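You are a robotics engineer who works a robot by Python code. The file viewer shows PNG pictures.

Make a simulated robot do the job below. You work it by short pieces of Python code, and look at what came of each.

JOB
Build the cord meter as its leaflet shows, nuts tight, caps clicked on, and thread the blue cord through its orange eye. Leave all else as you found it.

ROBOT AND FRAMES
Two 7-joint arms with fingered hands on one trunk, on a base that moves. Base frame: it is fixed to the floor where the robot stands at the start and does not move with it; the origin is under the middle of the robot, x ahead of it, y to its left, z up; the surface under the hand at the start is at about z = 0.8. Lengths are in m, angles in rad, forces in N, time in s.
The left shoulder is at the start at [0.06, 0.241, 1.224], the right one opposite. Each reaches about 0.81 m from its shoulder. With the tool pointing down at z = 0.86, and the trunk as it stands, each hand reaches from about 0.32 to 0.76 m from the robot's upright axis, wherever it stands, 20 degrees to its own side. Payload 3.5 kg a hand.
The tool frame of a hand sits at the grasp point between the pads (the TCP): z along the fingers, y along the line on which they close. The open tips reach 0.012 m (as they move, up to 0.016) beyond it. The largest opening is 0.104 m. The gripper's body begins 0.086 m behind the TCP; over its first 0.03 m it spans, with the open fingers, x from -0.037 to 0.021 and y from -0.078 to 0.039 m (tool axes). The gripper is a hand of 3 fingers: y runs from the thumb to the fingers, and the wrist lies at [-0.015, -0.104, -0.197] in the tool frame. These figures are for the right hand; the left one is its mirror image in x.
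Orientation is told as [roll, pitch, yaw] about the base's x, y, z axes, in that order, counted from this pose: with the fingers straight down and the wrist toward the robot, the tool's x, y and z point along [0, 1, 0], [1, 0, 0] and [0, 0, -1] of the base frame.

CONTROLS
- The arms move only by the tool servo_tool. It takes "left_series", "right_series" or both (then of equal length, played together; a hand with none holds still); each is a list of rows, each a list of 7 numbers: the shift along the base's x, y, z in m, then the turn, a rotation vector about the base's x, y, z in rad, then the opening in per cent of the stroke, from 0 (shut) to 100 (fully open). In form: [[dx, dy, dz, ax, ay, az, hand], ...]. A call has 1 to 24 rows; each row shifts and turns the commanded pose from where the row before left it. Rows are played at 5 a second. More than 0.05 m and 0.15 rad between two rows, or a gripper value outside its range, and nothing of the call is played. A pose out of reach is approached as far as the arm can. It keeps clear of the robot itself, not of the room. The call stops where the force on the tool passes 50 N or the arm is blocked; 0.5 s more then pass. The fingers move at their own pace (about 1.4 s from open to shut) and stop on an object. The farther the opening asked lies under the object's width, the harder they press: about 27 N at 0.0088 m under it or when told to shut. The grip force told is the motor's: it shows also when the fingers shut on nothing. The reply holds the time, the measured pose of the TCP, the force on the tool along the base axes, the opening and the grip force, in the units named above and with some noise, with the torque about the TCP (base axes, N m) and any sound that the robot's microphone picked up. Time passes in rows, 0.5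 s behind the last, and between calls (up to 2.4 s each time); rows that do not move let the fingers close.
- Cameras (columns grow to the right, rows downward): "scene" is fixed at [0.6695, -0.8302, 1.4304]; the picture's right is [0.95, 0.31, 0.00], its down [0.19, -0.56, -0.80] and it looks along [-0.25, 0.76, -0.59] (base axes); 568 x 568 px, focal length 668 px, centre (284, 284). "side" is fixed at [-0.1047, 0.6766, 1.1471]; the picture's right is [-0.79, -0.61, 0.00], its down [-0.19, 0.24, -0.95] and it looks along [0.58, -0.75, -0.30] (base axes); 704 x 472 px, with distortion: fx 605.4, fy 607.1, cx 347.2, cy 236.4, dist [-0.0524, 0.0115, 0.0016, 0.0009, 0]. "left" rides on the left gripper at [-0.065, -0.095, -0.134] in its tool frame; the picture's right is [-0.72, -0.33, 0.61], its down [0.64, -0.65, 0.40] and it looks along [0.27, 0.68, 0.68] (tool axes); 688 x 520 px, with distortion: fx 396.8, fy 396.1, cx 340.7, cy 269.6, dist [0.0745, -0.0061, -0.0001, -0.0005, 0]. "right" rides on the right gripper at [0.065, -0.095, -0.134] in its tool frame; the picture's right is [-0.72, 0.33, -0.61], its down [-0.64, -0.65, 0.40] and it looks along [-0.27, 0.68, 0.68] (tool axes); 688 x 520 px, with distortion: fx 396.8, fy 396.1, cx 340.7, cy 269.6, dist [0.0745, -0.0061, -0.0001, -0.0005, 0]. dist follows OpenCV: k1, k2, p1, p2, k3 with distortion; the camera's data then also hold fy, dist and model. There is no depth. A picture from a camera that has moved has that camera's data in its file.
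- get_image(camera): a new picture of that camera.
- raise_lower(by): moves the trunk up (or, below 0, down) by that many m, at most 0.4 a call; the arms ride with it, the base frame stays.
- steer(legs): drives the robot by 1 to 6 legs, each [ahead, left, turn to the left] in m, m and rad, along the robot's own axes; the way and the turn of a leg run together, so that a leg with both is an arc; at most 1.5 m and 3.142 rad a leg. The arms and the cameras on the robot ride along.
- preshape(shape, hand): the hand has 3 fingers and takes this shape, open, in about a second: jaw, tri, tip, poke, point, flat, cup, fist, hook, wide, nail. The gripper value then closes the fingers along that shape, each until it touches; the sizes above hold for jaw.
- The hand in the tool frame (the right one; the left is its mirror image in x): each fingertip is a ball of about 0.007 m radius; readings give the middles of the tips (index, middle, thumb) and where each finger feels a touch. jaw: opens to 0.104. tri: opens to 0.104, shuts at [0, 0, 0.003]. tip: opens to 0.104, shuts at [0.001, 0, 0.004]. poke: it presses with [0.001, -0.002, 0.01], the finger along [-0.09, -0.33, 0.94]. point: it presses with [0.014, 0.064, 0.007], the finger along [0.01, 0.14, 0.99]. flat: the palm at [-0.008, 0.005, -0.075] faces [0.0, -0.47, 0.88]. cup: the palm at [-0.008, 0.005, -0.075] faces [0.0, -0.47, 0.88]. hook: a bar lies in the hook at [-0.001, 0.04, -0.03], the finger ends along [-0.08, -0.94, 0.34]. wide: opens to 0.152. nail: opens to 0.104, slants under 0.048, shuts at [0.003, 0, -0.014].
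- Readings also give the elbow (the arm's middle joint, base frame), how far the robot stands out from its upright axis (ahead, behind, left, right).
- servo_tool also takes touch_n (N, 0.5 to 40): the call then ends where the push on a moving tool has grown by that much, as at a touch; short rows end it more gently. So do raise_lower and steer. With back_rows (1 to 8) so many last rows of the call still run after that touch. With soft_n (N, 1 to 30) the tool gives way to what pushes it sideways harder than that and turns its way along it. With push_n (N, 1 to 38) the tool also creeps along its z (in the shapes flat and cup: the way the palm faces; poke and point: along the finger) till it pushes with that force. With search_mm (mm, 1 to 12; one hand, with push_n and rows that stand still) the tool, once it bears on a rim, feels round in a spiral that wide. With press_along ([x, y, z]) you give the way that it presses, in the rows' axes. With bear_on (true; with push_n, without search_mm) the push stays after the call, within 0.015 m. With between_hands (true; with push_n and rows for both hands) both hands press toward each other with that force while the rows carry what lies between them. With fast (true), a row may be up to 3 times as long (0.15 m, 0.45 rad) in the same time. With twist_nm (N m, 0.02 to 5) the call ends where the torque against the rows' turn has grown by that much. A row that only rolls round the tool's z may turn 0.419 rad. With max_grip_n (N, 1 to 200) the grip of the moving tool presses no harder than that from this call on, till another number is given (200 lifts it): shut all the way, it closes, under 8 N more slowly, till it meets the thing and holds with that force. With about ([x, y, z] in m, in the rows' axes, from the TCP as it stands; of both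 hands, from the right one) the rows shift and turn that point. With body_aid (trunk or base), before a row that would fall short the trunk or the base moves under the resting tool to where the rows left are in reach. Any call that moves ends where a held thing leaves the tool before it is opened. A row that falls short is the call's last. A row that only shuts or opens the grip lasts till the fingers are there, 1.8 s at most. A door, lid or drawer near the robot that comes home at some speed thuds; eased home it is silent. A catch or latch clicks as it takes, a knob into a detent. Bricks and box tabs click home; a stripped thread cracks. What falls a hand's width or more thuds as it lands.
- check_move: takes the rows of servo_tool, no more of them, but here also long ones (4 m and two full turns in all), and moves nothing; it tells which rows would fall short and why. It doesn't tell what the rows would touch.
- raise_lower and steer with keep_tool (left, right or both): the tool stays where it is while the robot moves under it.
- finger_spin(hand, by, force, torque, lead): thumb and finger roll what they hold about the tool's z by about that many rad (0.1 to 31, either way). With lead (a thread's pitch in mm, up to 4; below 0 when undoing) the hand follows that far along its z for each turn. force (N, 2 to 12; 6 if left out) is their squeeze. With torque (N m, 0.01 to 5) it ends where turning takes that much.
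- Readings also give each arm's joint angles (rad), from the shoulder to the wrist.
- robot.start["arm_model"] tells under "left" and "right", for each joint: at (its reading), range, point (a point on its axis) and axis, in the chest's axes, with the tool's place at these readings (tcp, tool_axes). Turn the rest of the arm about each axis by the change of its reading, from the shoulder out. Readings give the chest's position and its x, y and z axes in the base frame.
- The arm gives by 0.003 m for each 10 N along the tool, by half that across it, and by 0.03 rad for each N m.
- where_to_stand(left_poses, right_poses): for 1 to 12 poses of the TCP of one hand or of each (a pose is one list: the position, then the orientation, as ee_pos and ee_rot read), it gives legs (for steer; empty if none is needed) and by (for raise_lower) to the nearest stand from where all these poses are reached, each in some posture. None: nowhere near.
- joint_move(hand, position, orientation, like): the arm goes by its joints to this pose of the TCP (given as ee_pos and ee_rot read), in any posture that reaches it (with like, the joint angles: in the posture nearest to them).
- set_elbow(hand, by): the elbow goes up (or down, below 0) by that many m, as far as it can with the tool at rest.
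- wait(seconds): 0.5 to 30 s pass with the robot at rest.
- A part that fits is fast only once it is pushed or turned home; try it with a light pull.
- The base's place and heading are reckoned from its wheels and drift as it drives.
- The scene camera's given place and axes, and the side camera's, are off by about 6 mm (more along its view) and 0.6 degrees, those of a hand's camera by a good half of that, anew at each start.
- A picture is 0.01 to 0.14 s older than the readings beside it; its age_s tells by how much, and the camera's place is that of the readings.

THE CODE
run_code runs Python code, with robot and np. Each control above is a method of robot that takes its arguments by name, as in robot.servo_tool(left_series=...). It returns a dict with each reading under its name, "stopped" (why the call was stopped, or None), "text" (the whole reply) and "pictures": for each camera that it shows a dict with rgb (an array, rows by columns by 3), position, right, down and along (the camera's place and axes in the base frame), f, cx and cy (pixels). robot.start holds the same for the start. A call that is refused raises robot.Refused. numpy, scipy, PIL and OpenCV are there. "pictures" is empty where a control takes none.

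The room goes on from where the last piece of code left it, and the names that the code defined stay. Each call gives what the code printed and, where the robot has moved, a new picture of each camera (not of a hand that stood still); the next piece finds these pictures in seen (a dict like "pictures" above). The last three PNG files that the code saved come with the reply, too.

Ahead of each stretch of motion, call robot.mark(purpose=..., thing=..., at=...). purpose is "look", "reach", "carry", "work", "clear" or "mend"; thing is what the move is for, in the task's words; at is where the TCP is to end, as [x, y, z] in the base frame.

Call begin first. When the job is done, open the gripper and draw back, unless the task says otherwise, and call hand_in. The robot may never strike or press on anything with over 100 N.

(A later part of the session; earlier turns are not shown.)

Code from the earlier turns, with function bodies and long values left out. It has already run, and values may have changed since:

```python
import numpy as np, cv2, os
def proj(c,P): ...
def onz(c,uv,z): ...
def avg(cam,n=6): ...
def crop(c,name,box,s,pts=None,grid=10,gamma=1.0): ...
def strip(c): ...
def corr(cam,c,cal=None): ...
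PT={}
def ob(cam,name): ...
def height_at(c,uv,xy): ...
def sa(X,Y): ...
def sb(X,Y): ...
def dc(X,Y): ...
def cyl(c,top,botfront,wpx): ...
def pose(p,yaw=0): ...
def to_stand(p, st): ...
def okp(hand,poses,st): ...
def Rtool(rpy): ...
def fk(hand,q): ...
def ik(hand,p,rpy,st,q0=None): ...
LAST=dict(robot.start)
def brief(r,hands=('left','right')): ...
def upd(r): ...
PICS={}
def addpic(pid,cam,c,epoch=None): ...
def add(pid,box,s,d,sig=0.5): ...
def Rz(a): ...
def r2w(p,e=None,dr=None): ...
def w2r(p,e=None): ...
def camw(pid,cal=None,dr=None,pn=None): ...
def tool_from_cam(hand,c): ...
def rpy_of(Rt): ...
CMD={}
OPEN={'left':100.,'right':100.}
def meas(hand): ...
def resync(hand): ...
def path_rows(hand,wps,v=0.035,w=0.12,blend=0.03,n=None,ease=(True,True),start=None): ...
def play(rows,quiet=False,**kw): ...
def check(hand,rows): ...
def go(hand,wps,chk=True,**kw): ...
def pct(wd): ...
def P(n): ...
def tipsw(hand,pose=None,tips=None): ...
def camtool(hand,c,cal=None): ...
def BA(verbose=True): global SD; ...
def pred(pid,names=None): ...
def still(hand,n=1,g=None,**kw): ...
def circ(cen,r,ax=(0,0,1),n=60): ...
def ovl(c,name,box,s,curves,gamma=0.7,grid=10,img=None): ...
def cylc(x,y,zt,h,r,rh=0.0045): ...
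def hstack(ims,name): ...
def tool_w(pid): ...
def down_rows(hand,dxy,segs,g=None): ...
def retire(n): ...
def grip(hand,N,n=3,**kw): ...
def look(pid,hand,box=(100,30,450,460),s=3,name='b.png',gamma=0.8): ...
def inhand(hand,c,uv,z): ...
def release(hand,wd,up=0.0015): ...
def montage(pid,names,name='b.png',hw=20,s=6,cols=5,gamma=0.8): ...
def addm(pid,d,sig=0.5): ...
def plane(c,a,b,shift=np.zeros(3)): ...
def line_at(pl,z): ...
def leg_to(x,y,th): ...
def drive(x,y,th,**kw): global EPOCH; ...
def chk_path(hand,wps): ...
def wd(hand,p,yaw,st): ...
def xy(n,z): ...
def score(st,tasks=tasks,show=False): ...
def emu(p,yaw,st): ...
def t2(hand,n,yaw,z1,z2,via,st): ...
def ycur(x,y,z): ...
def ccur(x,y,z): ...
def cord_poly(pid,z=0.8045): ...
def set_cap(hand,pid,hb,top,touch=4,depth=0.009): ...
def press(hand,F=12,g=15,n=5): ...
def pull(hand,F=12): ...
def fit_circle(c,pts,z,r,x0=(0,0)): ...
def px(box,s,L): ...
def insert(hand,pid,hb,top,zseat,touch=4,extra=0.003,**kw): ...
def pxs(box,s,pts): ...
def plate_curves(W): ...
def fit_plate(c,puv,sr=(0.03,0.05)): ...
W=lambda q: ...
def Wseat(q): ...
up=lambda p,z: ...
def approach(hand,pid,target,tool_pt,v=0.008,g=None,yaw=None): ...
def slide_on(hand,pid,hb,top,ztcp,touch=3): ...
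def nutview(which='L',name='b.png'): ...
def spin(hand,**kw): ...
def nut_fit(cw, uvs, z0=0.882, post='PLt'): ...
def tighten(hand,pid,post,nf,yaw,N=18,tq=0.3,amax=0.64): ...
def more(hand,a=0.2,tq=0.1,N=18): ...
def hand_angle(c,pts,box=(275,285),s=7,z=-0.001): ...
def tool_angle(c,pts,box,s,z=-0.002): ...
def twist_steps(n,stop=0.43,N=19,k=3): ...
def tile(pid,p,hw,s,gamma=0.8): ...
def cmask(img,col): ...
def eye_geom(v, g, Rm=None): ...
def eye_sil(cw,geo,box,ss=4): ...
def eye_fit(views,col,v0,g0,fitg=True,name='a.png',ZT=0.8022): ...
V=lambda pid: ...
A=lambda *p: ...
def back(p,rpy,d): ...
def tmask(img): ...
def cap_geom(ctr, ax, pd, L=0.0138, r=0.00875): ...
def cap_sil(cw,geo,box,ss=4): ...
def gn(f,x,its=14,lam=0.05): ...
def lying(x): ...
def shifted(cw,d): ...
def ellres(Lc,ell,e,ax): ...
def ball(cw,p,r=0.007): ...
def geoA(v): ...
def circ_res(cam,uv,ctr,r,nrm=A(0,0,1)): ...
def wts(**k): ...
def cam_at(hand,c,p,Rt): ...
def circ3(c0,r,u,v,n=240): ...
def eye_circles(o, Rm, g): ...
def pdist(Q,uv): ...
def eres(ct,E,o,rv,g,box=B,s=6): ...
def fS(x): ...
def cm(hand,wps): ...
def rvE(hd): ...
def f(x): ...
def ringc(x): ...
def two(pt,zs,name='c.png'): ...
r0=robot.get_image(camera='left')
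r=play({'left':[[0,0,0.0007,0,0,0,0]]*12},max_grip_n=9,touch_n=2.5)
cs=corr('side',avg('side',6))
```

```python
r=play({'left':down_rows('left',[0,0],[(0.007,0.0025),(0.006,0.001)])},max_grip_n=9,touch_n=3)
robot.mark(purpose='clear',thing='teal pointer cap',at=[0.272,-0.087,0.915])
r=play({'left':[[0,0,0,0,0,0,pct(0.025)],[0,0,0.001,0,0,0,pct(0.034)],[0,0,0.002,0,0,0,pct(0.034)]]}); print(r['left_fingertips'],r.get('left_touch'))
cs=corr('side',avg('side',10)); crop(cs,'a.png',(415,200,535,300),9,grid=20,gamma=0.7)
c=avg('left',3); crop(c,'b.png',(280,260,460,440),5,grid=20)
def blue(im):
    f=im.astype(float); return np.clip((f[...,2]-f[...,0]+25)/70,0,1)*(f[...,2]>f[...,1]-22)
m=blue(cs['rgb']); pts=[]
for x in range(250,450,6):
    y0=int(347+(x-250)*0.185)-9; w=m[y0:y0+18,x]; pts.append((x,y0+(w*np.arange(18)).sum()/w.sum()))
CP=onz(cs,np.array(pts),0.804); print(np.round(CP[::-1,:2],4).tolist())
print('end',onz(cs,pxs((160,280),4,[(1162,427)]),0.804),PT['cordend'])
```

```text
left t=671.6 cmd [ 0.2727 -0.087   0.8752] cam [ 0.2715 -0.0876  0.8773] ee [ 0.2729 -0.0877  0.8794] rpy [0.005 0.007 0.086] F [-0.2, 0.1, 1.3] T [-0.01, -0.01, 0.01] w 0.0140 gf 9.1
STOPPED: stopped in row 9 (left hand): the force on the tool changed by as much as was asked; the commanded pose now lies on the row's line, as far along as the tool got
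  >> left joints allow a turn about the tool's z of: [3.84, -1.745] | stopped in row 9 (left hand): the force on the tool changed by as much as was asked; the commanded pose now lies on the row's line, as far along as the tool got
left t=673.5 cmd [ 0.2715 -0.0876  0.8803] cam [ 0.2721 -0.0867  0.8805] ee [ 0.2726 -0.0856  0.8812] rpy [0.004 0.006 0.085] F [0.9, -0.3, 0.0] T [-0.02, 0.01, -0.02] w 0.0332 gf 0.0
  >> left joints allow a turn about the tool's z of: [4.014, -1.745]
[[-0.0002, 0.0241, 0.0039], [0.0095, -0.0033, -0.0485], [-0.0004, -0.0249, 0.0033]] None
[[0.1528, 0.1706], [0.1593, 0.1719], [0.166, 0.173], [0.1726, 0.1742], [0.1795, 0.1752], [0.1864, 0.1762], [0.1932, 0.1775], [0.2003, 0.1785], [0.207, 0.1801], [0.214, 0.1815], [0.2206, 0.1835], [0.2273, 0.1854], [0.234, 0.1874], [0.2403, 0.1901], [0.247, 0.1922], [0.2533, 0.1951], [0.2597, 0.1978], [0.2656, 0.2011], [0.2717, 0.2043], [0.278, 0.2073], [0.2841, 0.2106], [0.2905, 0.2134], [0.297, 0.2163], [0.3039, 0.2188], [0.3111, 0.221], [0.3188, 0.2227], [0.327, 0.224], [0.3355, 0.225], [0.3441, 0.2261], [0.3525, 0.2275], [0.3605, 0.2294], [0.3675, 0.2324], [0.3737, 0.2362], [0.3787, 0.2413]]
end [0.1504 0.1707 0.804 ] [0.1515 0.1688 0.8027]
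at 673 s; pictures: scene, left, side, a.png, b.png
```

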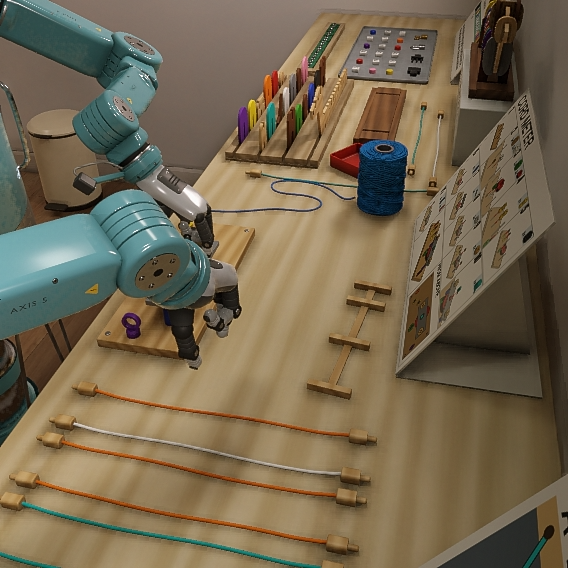

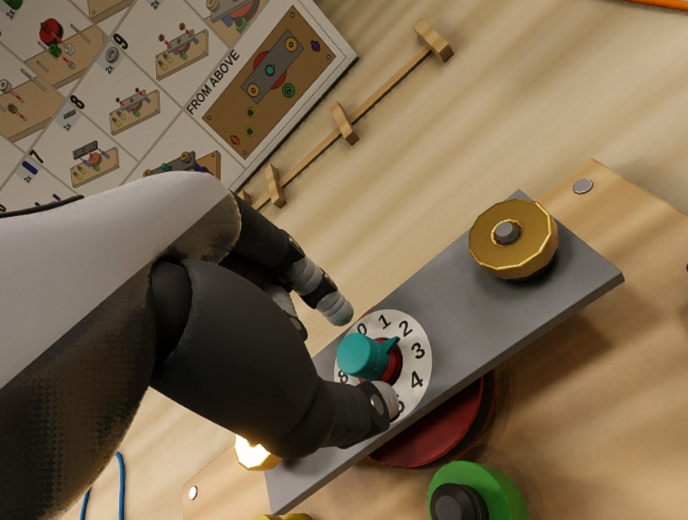

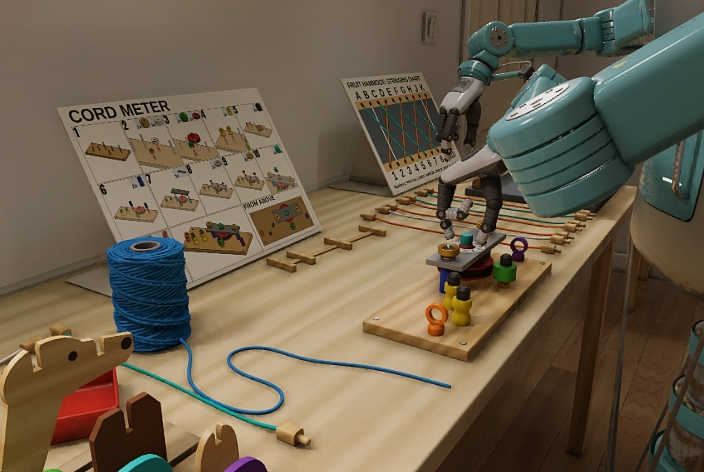

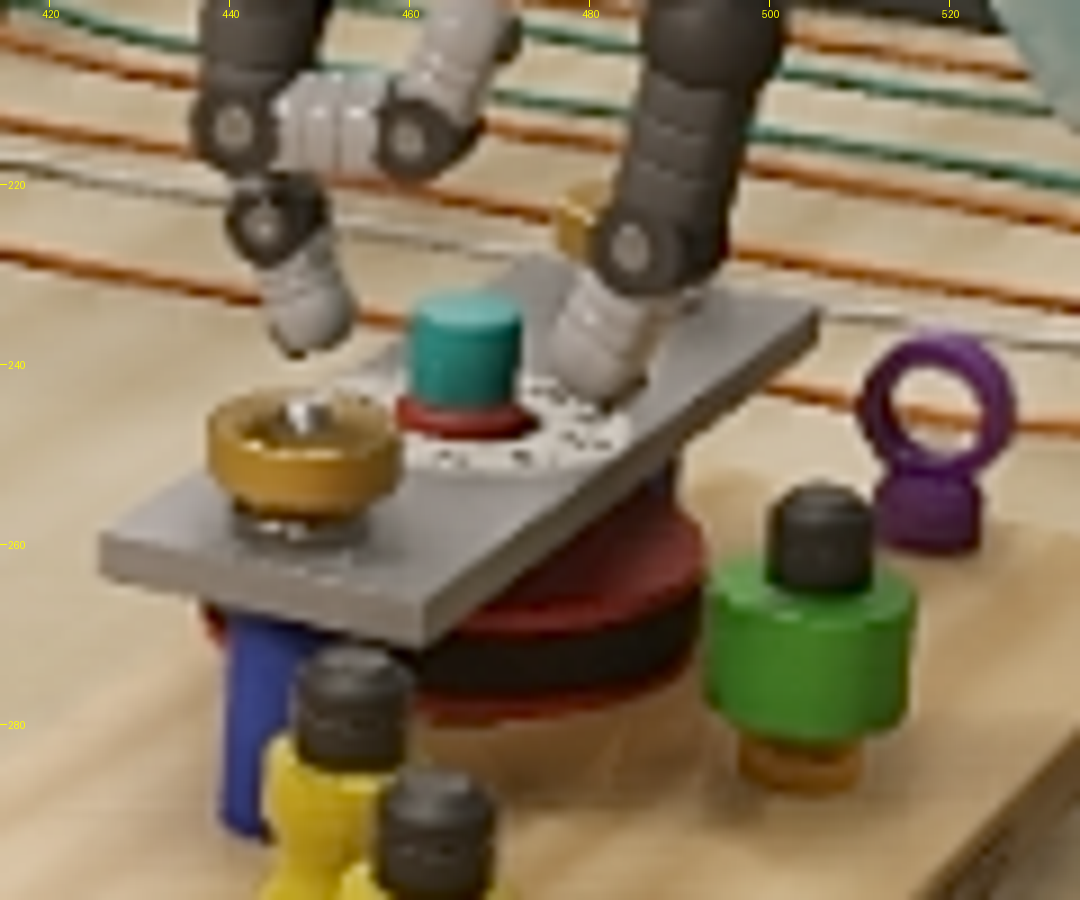

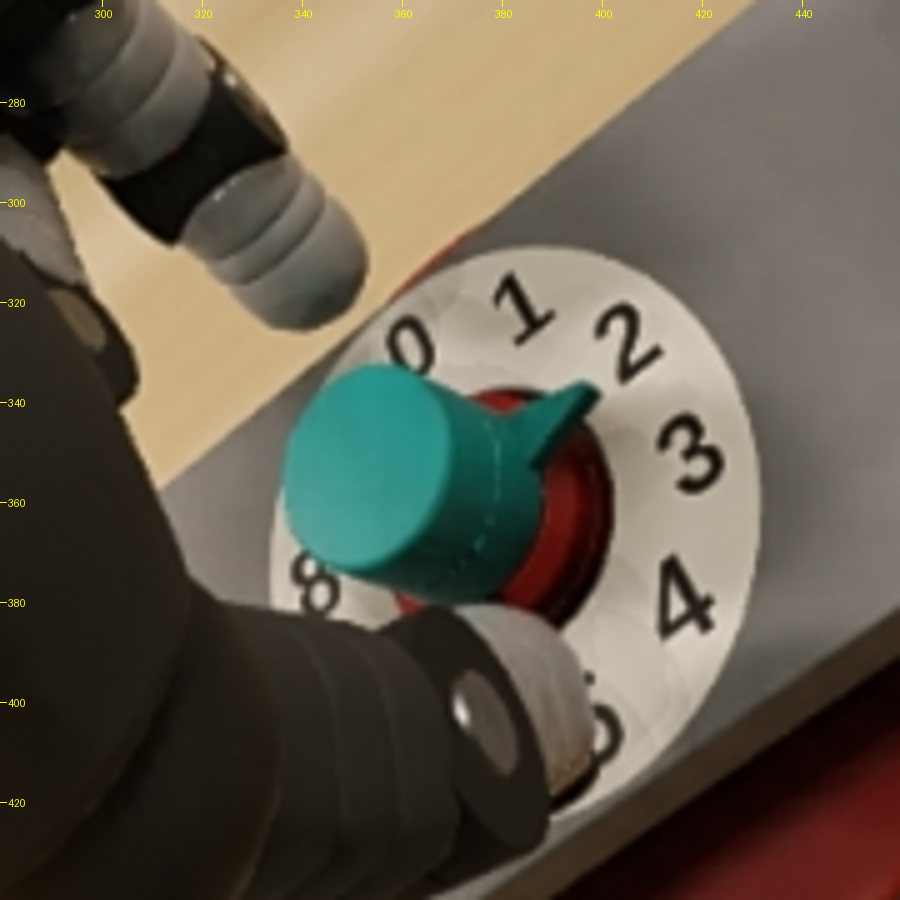

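```python
gp=A(0.193,0.178,0.812)
robot.mark(purpose='reach',thing='blue cord',at=gp.tolist())
p=CMD['left'][0]
wps=[([p[0],p[1],0.918],None,None),([0.24,0.04,0.92],-0.6,pct(0.024)),([0.197,0.17,0.885],-1.33,None),([gp[0],gp[1],0.832],-1.40,None)]
print(cm('left',[(w[0],w[1] if w[1] is not None else 0.09) for w in wps]+[(gp,-1.4),([0.2,0.19,0.85],-0.9),([0.209,0.155,0.845],0.087),([0.2125,0.112,0.845],0.087)]))
r=go('left',wps,v=0.03,w=0.13,blend=0.015)
print(r['left_fingertips'])
c=look('L37','left',(0,0,688,520),2,'a.png')
crop(c,'b.png',(280,240,520,440),4,grid=20)
cs=corr('side',avg('side',10)); crop(cs,'c.png',(360,310,480,410),9,grid=20)
```

```text
every row is in reach
left t=677.1 cmd [0.193 0.178 0.832] cam [0.1944 0.1789 0.8334] ee [0.1932 0.1792 0.8331] rpy [-0.001 -0.008 -1.396] F [-0.3, -0.1, 0.4] T [0.01, 0.02, -0.01] w 0.0232 gf 0.0
  >> left joints allow a turn about the tool's z of: [2.094, -0.873]
[[0.0004, 0.0186, 0.0039], [0.0092, -0.0037, -0.0468], [0.0003, -0.0202, 0.0028]]
{'SOb': [632, 504], 'SOt': [616, 493], 'Y1b': [635, 390], 'Y2b': [559, 380], 'bFL': [443, 710], 'cordend': [927, 624], 'lBL': [67, 752], 'lBR': [123, 560], 'scFL': [459, 658], 'Gb': [572, 193], 'Gt': [503, 123], 'PLb': [495, 362], 'PLt': [347, 254], 'PRb': [467, 213], 'PRt': [349, 109], 'SPb': [512, 123], 'SPt': [501, 112], 'Wb': [482, 287], 'Wt': [400, 221], 'Y1t': [549, 319], 'Y2t': [476, 317], 'bFR': [406, 226], 'scFR': [418, 223], 'bNL': [786, 452], 'scNL': [734, 438], 'scNR': [558, 64], 'bNR': [564, 41], 'orange': [219, 829], 'hub': [370, 198], 'Gc': [489, 109]}
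at 677 s; pictures: scene, left, side, a.png, b.png, c.png
```

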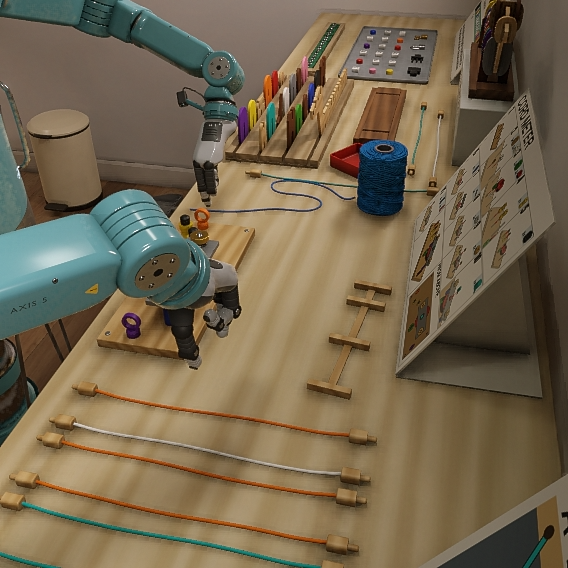

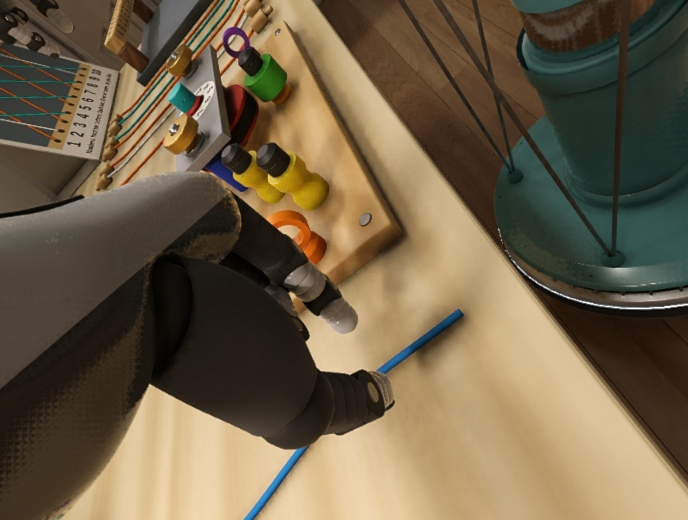

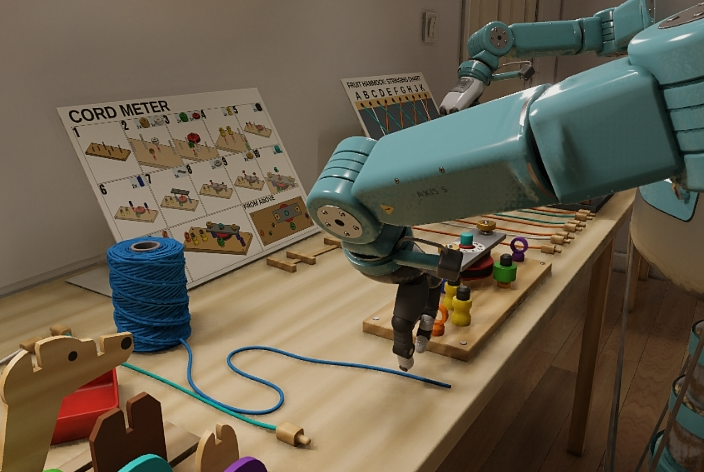

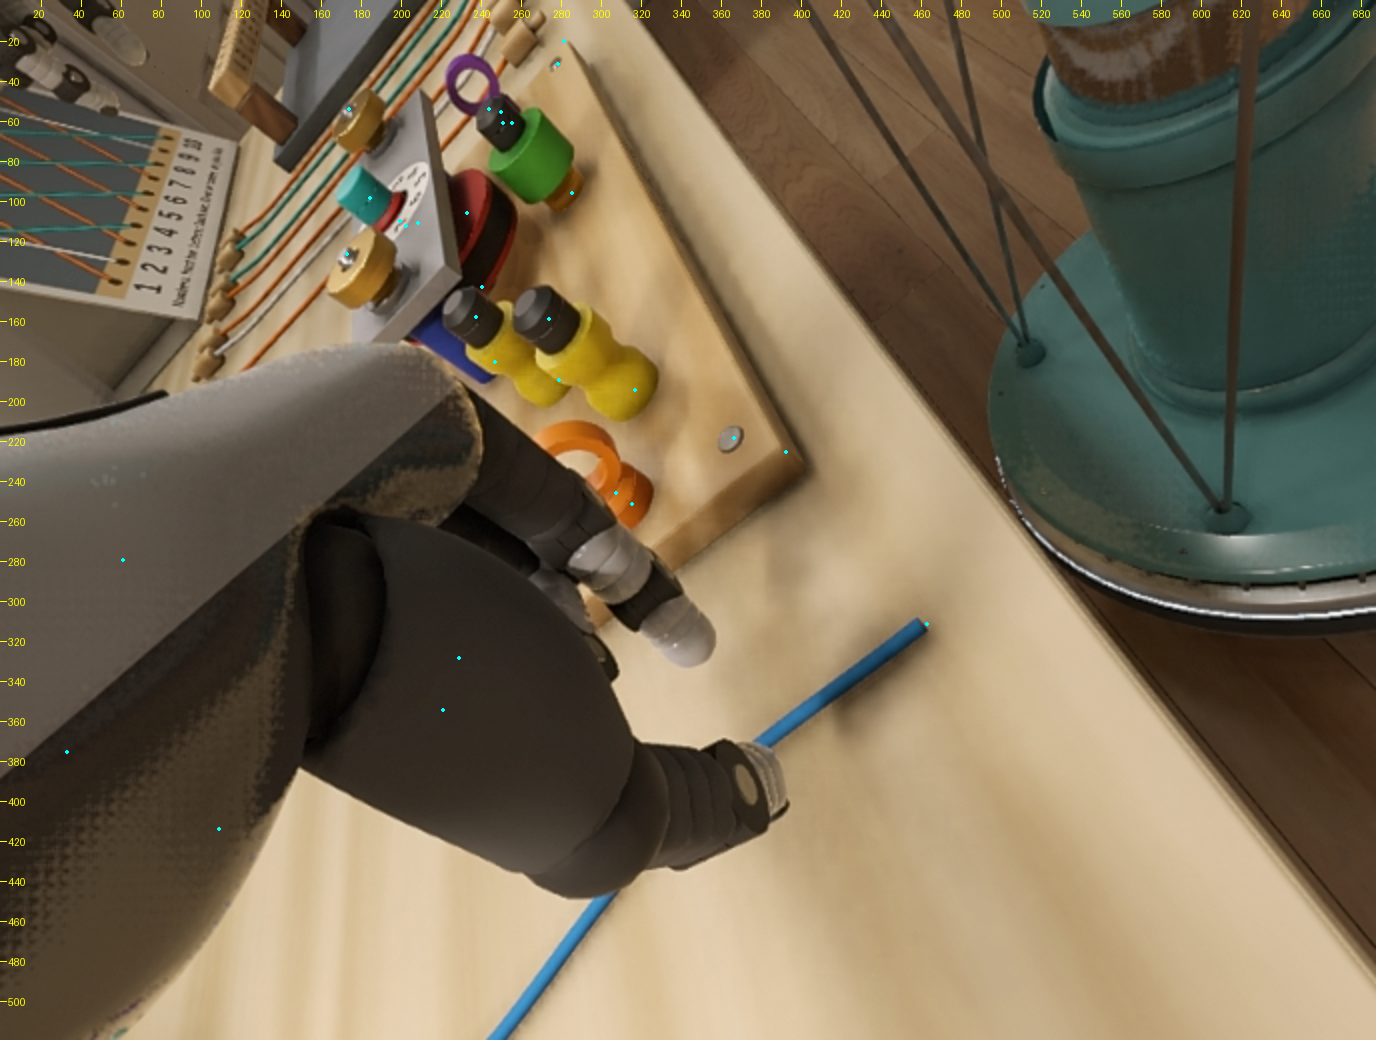

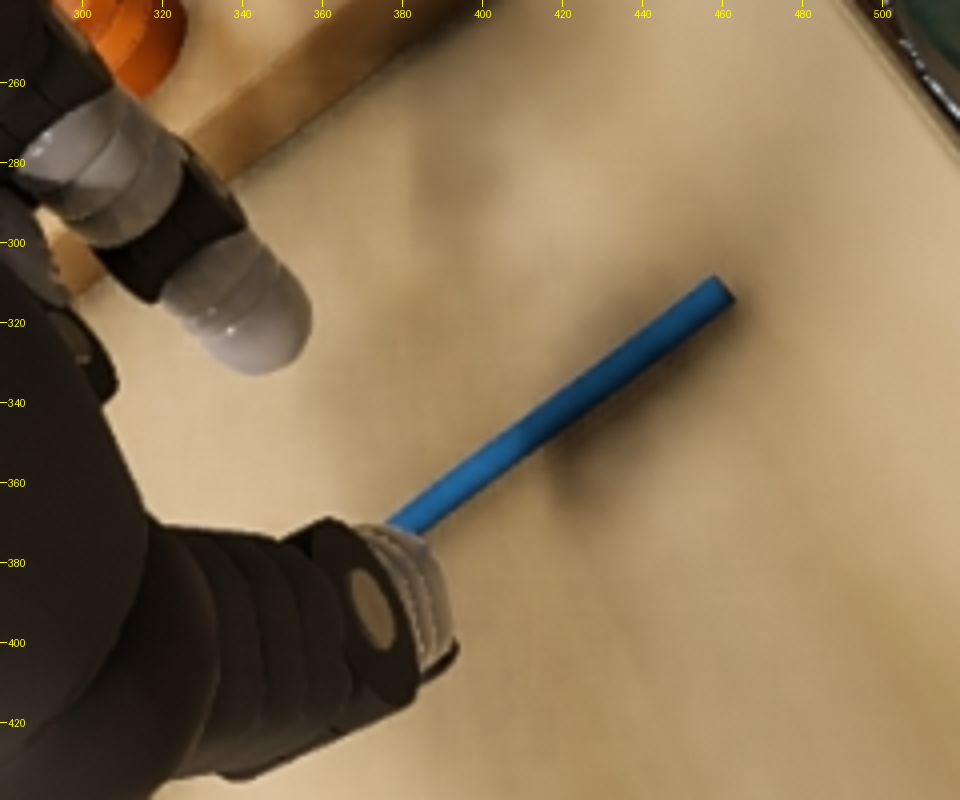

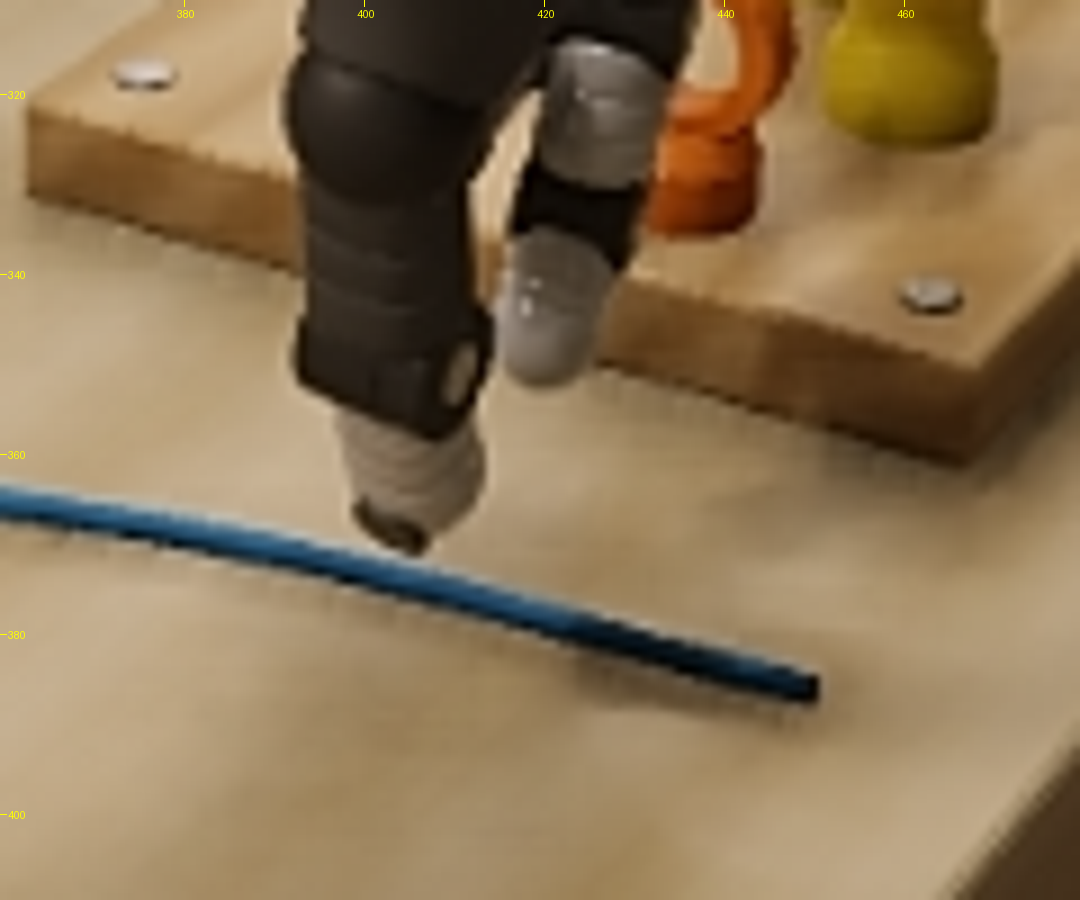

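```python
ct=camtool('left',PICS['L37']['c'])
uu=np.r_[pxs((280,240),4,[(724,287),(620,365),(520,440),(410,523)]),pxs((0,0),2,[(600,905),(550,968),(497,1035)])]
for z in(0.0275,0.029): print(np.round(onz(ct,uu,z),4).tolist())
e=onz(ct,pxs((280,240),4,[(510,427),(530,453)]),0.029); print(np.linalg.norm(e[0]-e[1]))
cs=corr('side',avg('side',6)); ft=np.array(r['left_fingertips'])[[0,2]]; Rt=CMD['left'][1]
add('L37',(0,0),2,dict(scNL=(731,438),scNR=(556,64),PLt=(346,254)),sig=0.8); BA(False); pw,Rw=tool_w('L37'); print(pw,rpy_of(Rw))
print((proj(cs,pw+ft@Rw.T)-A(360,310)+.5)*9)
```

```text
[[-0.0428, -0.0006, 0.0275], [-0.0281, -0.0006, 0.0275], [-0.0133, -0.0005, 0.0275], [0.0039, -0.0004, 0.0275], [0.0634, -0.0081, 0.0275], [0.0833, -0.0132, 0.0275], [0.1043, -0.0187, 0.0275]]
[[-0.0426, 0.0002, 0.029], [-0.0277, 0.0003, 0.029], [-0.0128, 0.0004, 0.029], [0.0045, 0.0005, 0.029], [0.0646, -0.0073, 0.029], [0.0846, -0.0125, 0.029], [0.1058, -0.018, 0.029]]
0.004293554652248242
[0.1935 0.1772 0.8332] [-0.0009 -0.0081 -1.3966]
[[534.5299 340.0299]
 [412.1818 476.3188]]
at 677 s; pictures: none, as the robot has not moved
```

```python
r=play({'left':down_rows('left',[0.0002,-0.0014],[(0.015,0.005),(0.011,0.0012)],g=pct(0.016))},touch_n=2.5)
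print(r['left_fingertips'],r.get('left_touch'))
c=avg('left',4); crop(c,'b.png',(300,280,460,420),6,grid=20)
cs=corr('side',avg('side',10)); crop(cs,'c.png',(375,335,460,400),12,grid=20)
```

```text
left t=679.8 cmd [0.1932 0.1766 0.806 ] cam [0.1951 0.1777 0.812 ] ee [0.1966 0.1777 0.8114] rpy [-0.003 -0.006 -1.395] F [-0.6, 0.4, 0.1] T [-0.03, 0.02, 0.02] w 0.0148 gf 0.0
STOPPED: stopped in row 11 (left hand): the force on the tool changed by as much as was asked; the commanded pose now lies on the row's line, as far along as the tool got
  >> left joints allow a turn about the tool's z of: [2.094, -0.698] | stopped in row 11 (left hand): the force on the tool changed by as much as was asked; the commanded pose now lies on the row's line, as far along as the tool got
[[-0.0007, 0.0133, 0.0037], [0.0092, -0.0037, -0.0468], [0.0006, -0.0158, 0.0028]] [None, None, [-0.0043, -0.0192, 0.0126]]
at 680 s; pictures: scene, left, side, b.png, c.png
```

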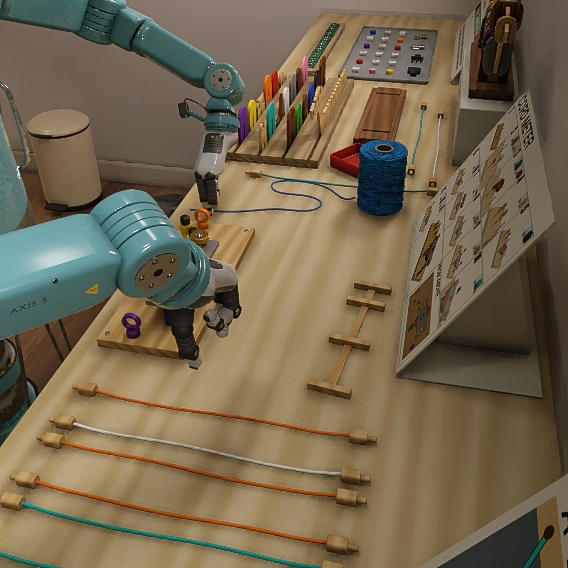

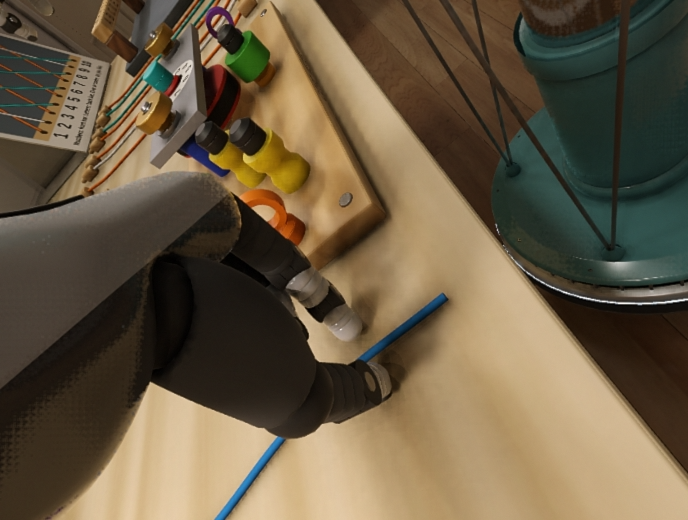

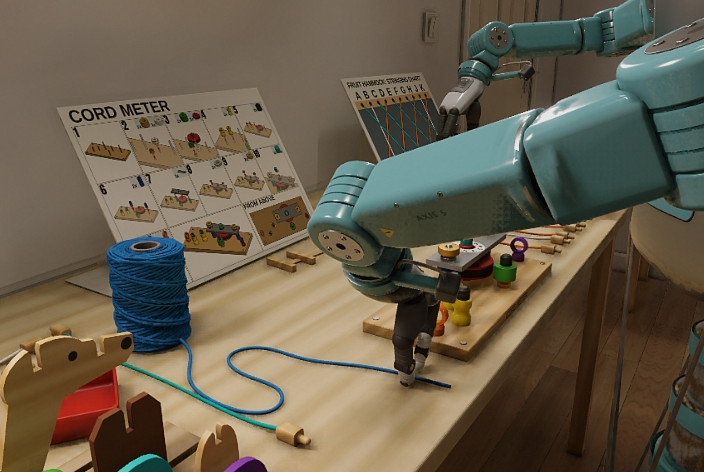

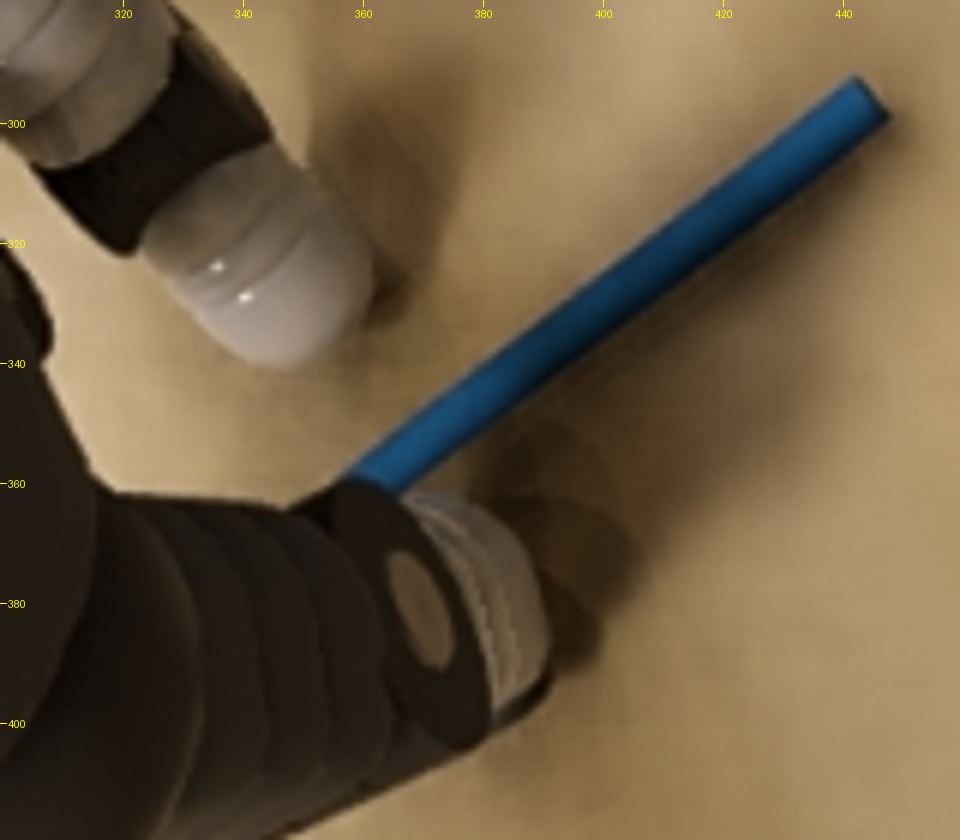

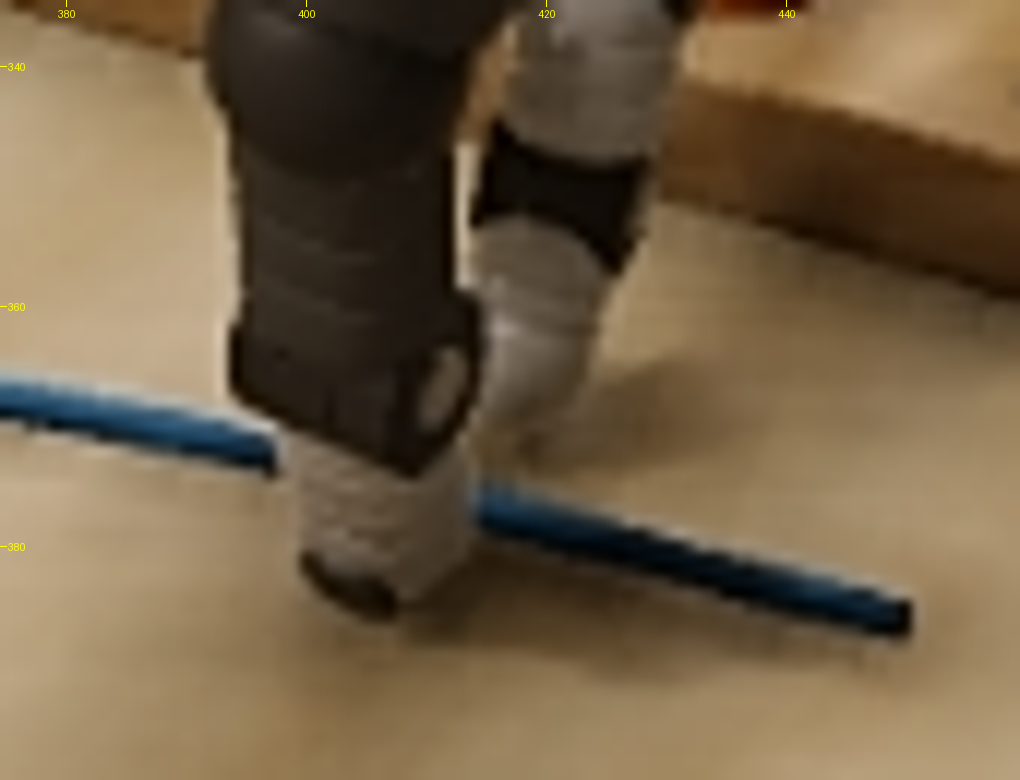

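```python
uu=pxs((300,280),6,[(870,97),(620,283),(375,477)])
for z in(0.006,0.008,0.010): print(np.round(onz(ct,uu,z),4).tolist())
r=play({'left':[[0,0,0,0,0,0,pct(0.016)]]*2+[[0,0,0,0,0,0,0]]*4},push_n=5,max_grip_n=15)
print(r['left_fingertips'],r.get('left_touch'))
c=avg('left',4); crop(c,'b.png',(300,280,460,420),6,grid=20)
cs=corr('side',avg('side',10)); crop(cs,'c.png',(375,335,460,400),12,grid=20)
```

```text
[[-0.0442, -0.0029, 0.006], [-0.0224, -0.0023, 0.006], [0.0011, -0.0024, 0.006]]
[[-0.0439, -0.0016, 0.008], [-0.0218, -0.001, 0.008], [0.002, -0.0011, 0.008]]
[[-0.0436, -0.0004, 0.01], [-0.0212, 0.0002, 0.01], [0.0029, 0.0002, 0.01]]
left t=681.5 cmd [0.1951 0.1777 0.812 ] cam [0.1949 0.1777 0.812 ] ee [0.1951 0.1776 0.8118] rpy [-0.001 -0.006 -1.394] F [0.1, 0.7, 2.5] T [0.0, 0.02, 0.02] w 0.0000 gf 14.5
  >> left joints allow a turn about the tool's z of: [2.094, -0.698]
[[-0.0024, 0.0009, 0.0047], [0.0089, -0.0044, -0.05], [-0.0005, -0.0052, 0.0018]] None
at 682 s; pictures: scene, left, side, b.png, c.png
```

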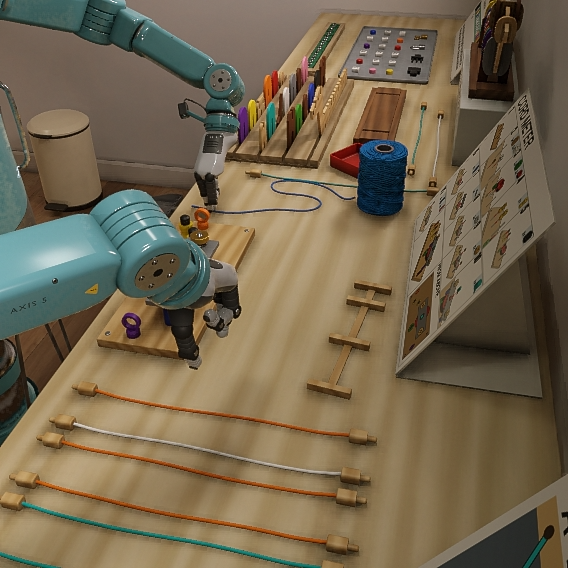

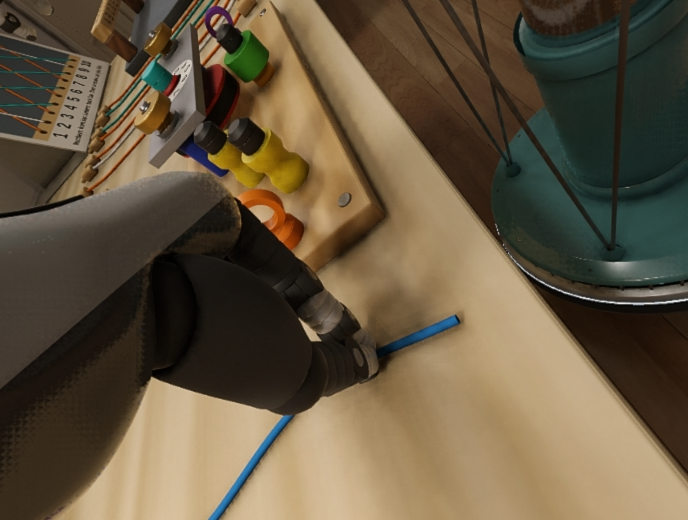

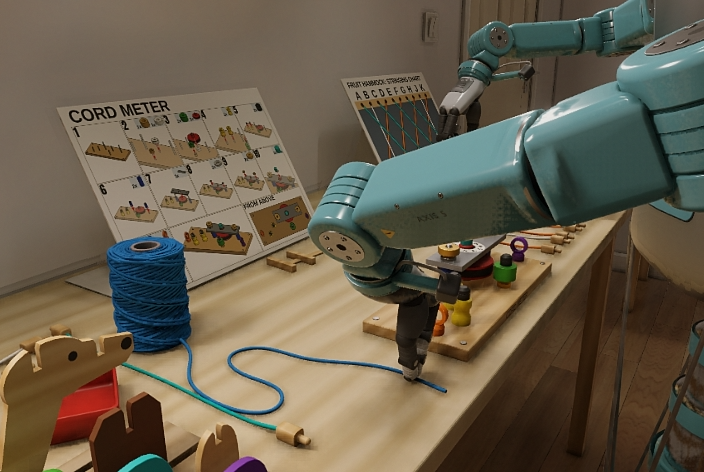

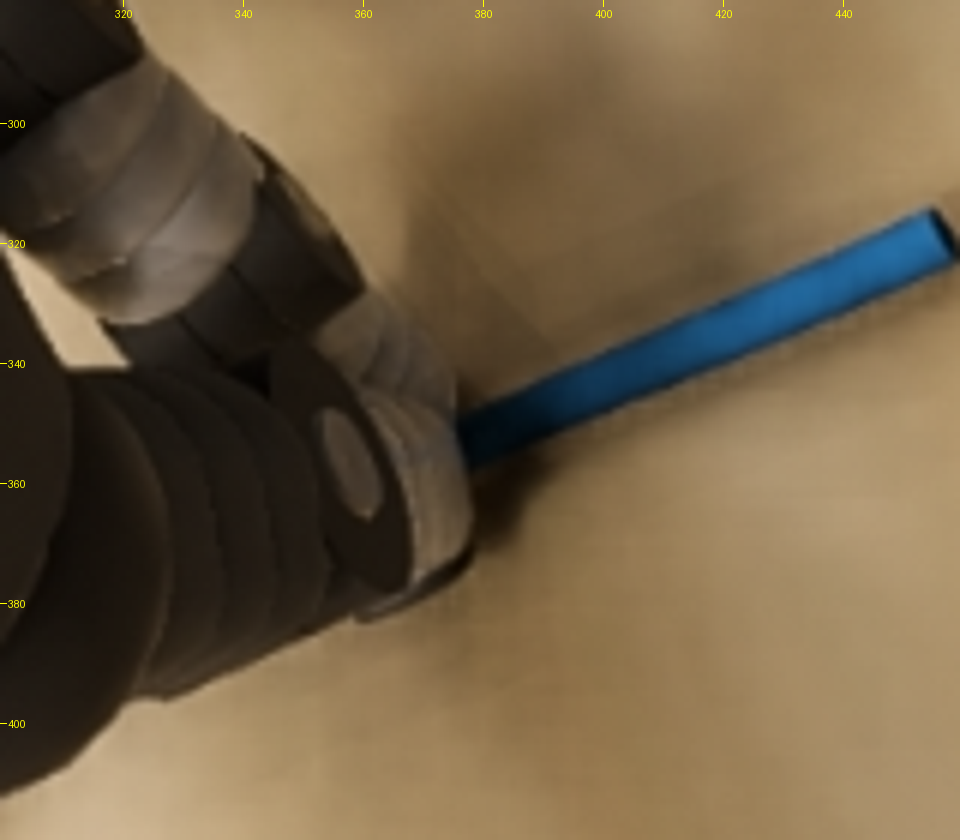

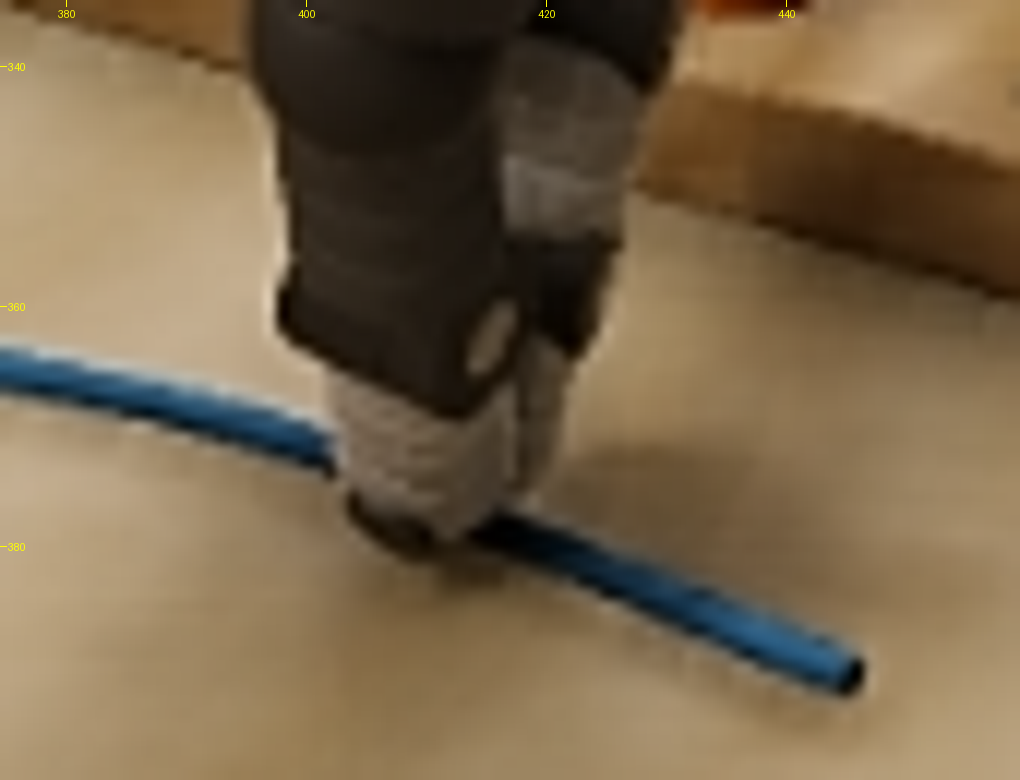

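```python
robot.mark(purpose='carry',thing='blue cord',at=[0.2125,0.113,0.848])
r=play({'left':[[0,0,0.003,0,0,0,0],[0,0,0.005,0,0,0,0],[0,0,0.007,0,0,0,0]]},max_grip_n=15)
print(r['left_fingertips'],r.get('left_touch'))
c=avg('left',4); crop(c,'b.png',(300,280,500,420),5,grid=20)
cs=corr('side',avg('side',10)); crop(cs,'c.png',(335,325,465,410),9,grid=20)
```

```text
left t=682.7 cmd [0.1949 0.1777 0.827 ] cam [0.1944 0.1774 0.8241] ee [0.1957 0.1769 0.8268] rpy [-0.003 -0.008 -1.397] F [0.6, 0.2, -0.6] T [0.02, -0.02, 0.03] w 0.0000 gf 14.8
  >> left joints allow a turn about the tool's z of: [2.094, -0.873]
[[-0.0025, 0.0012, 0.0033], [0.0092, -0.0032, -0.0581], [0.0016, -0.0054, 0.0017]] None
at 683 s; pictures: scene, left, side, b.png, c.png
```

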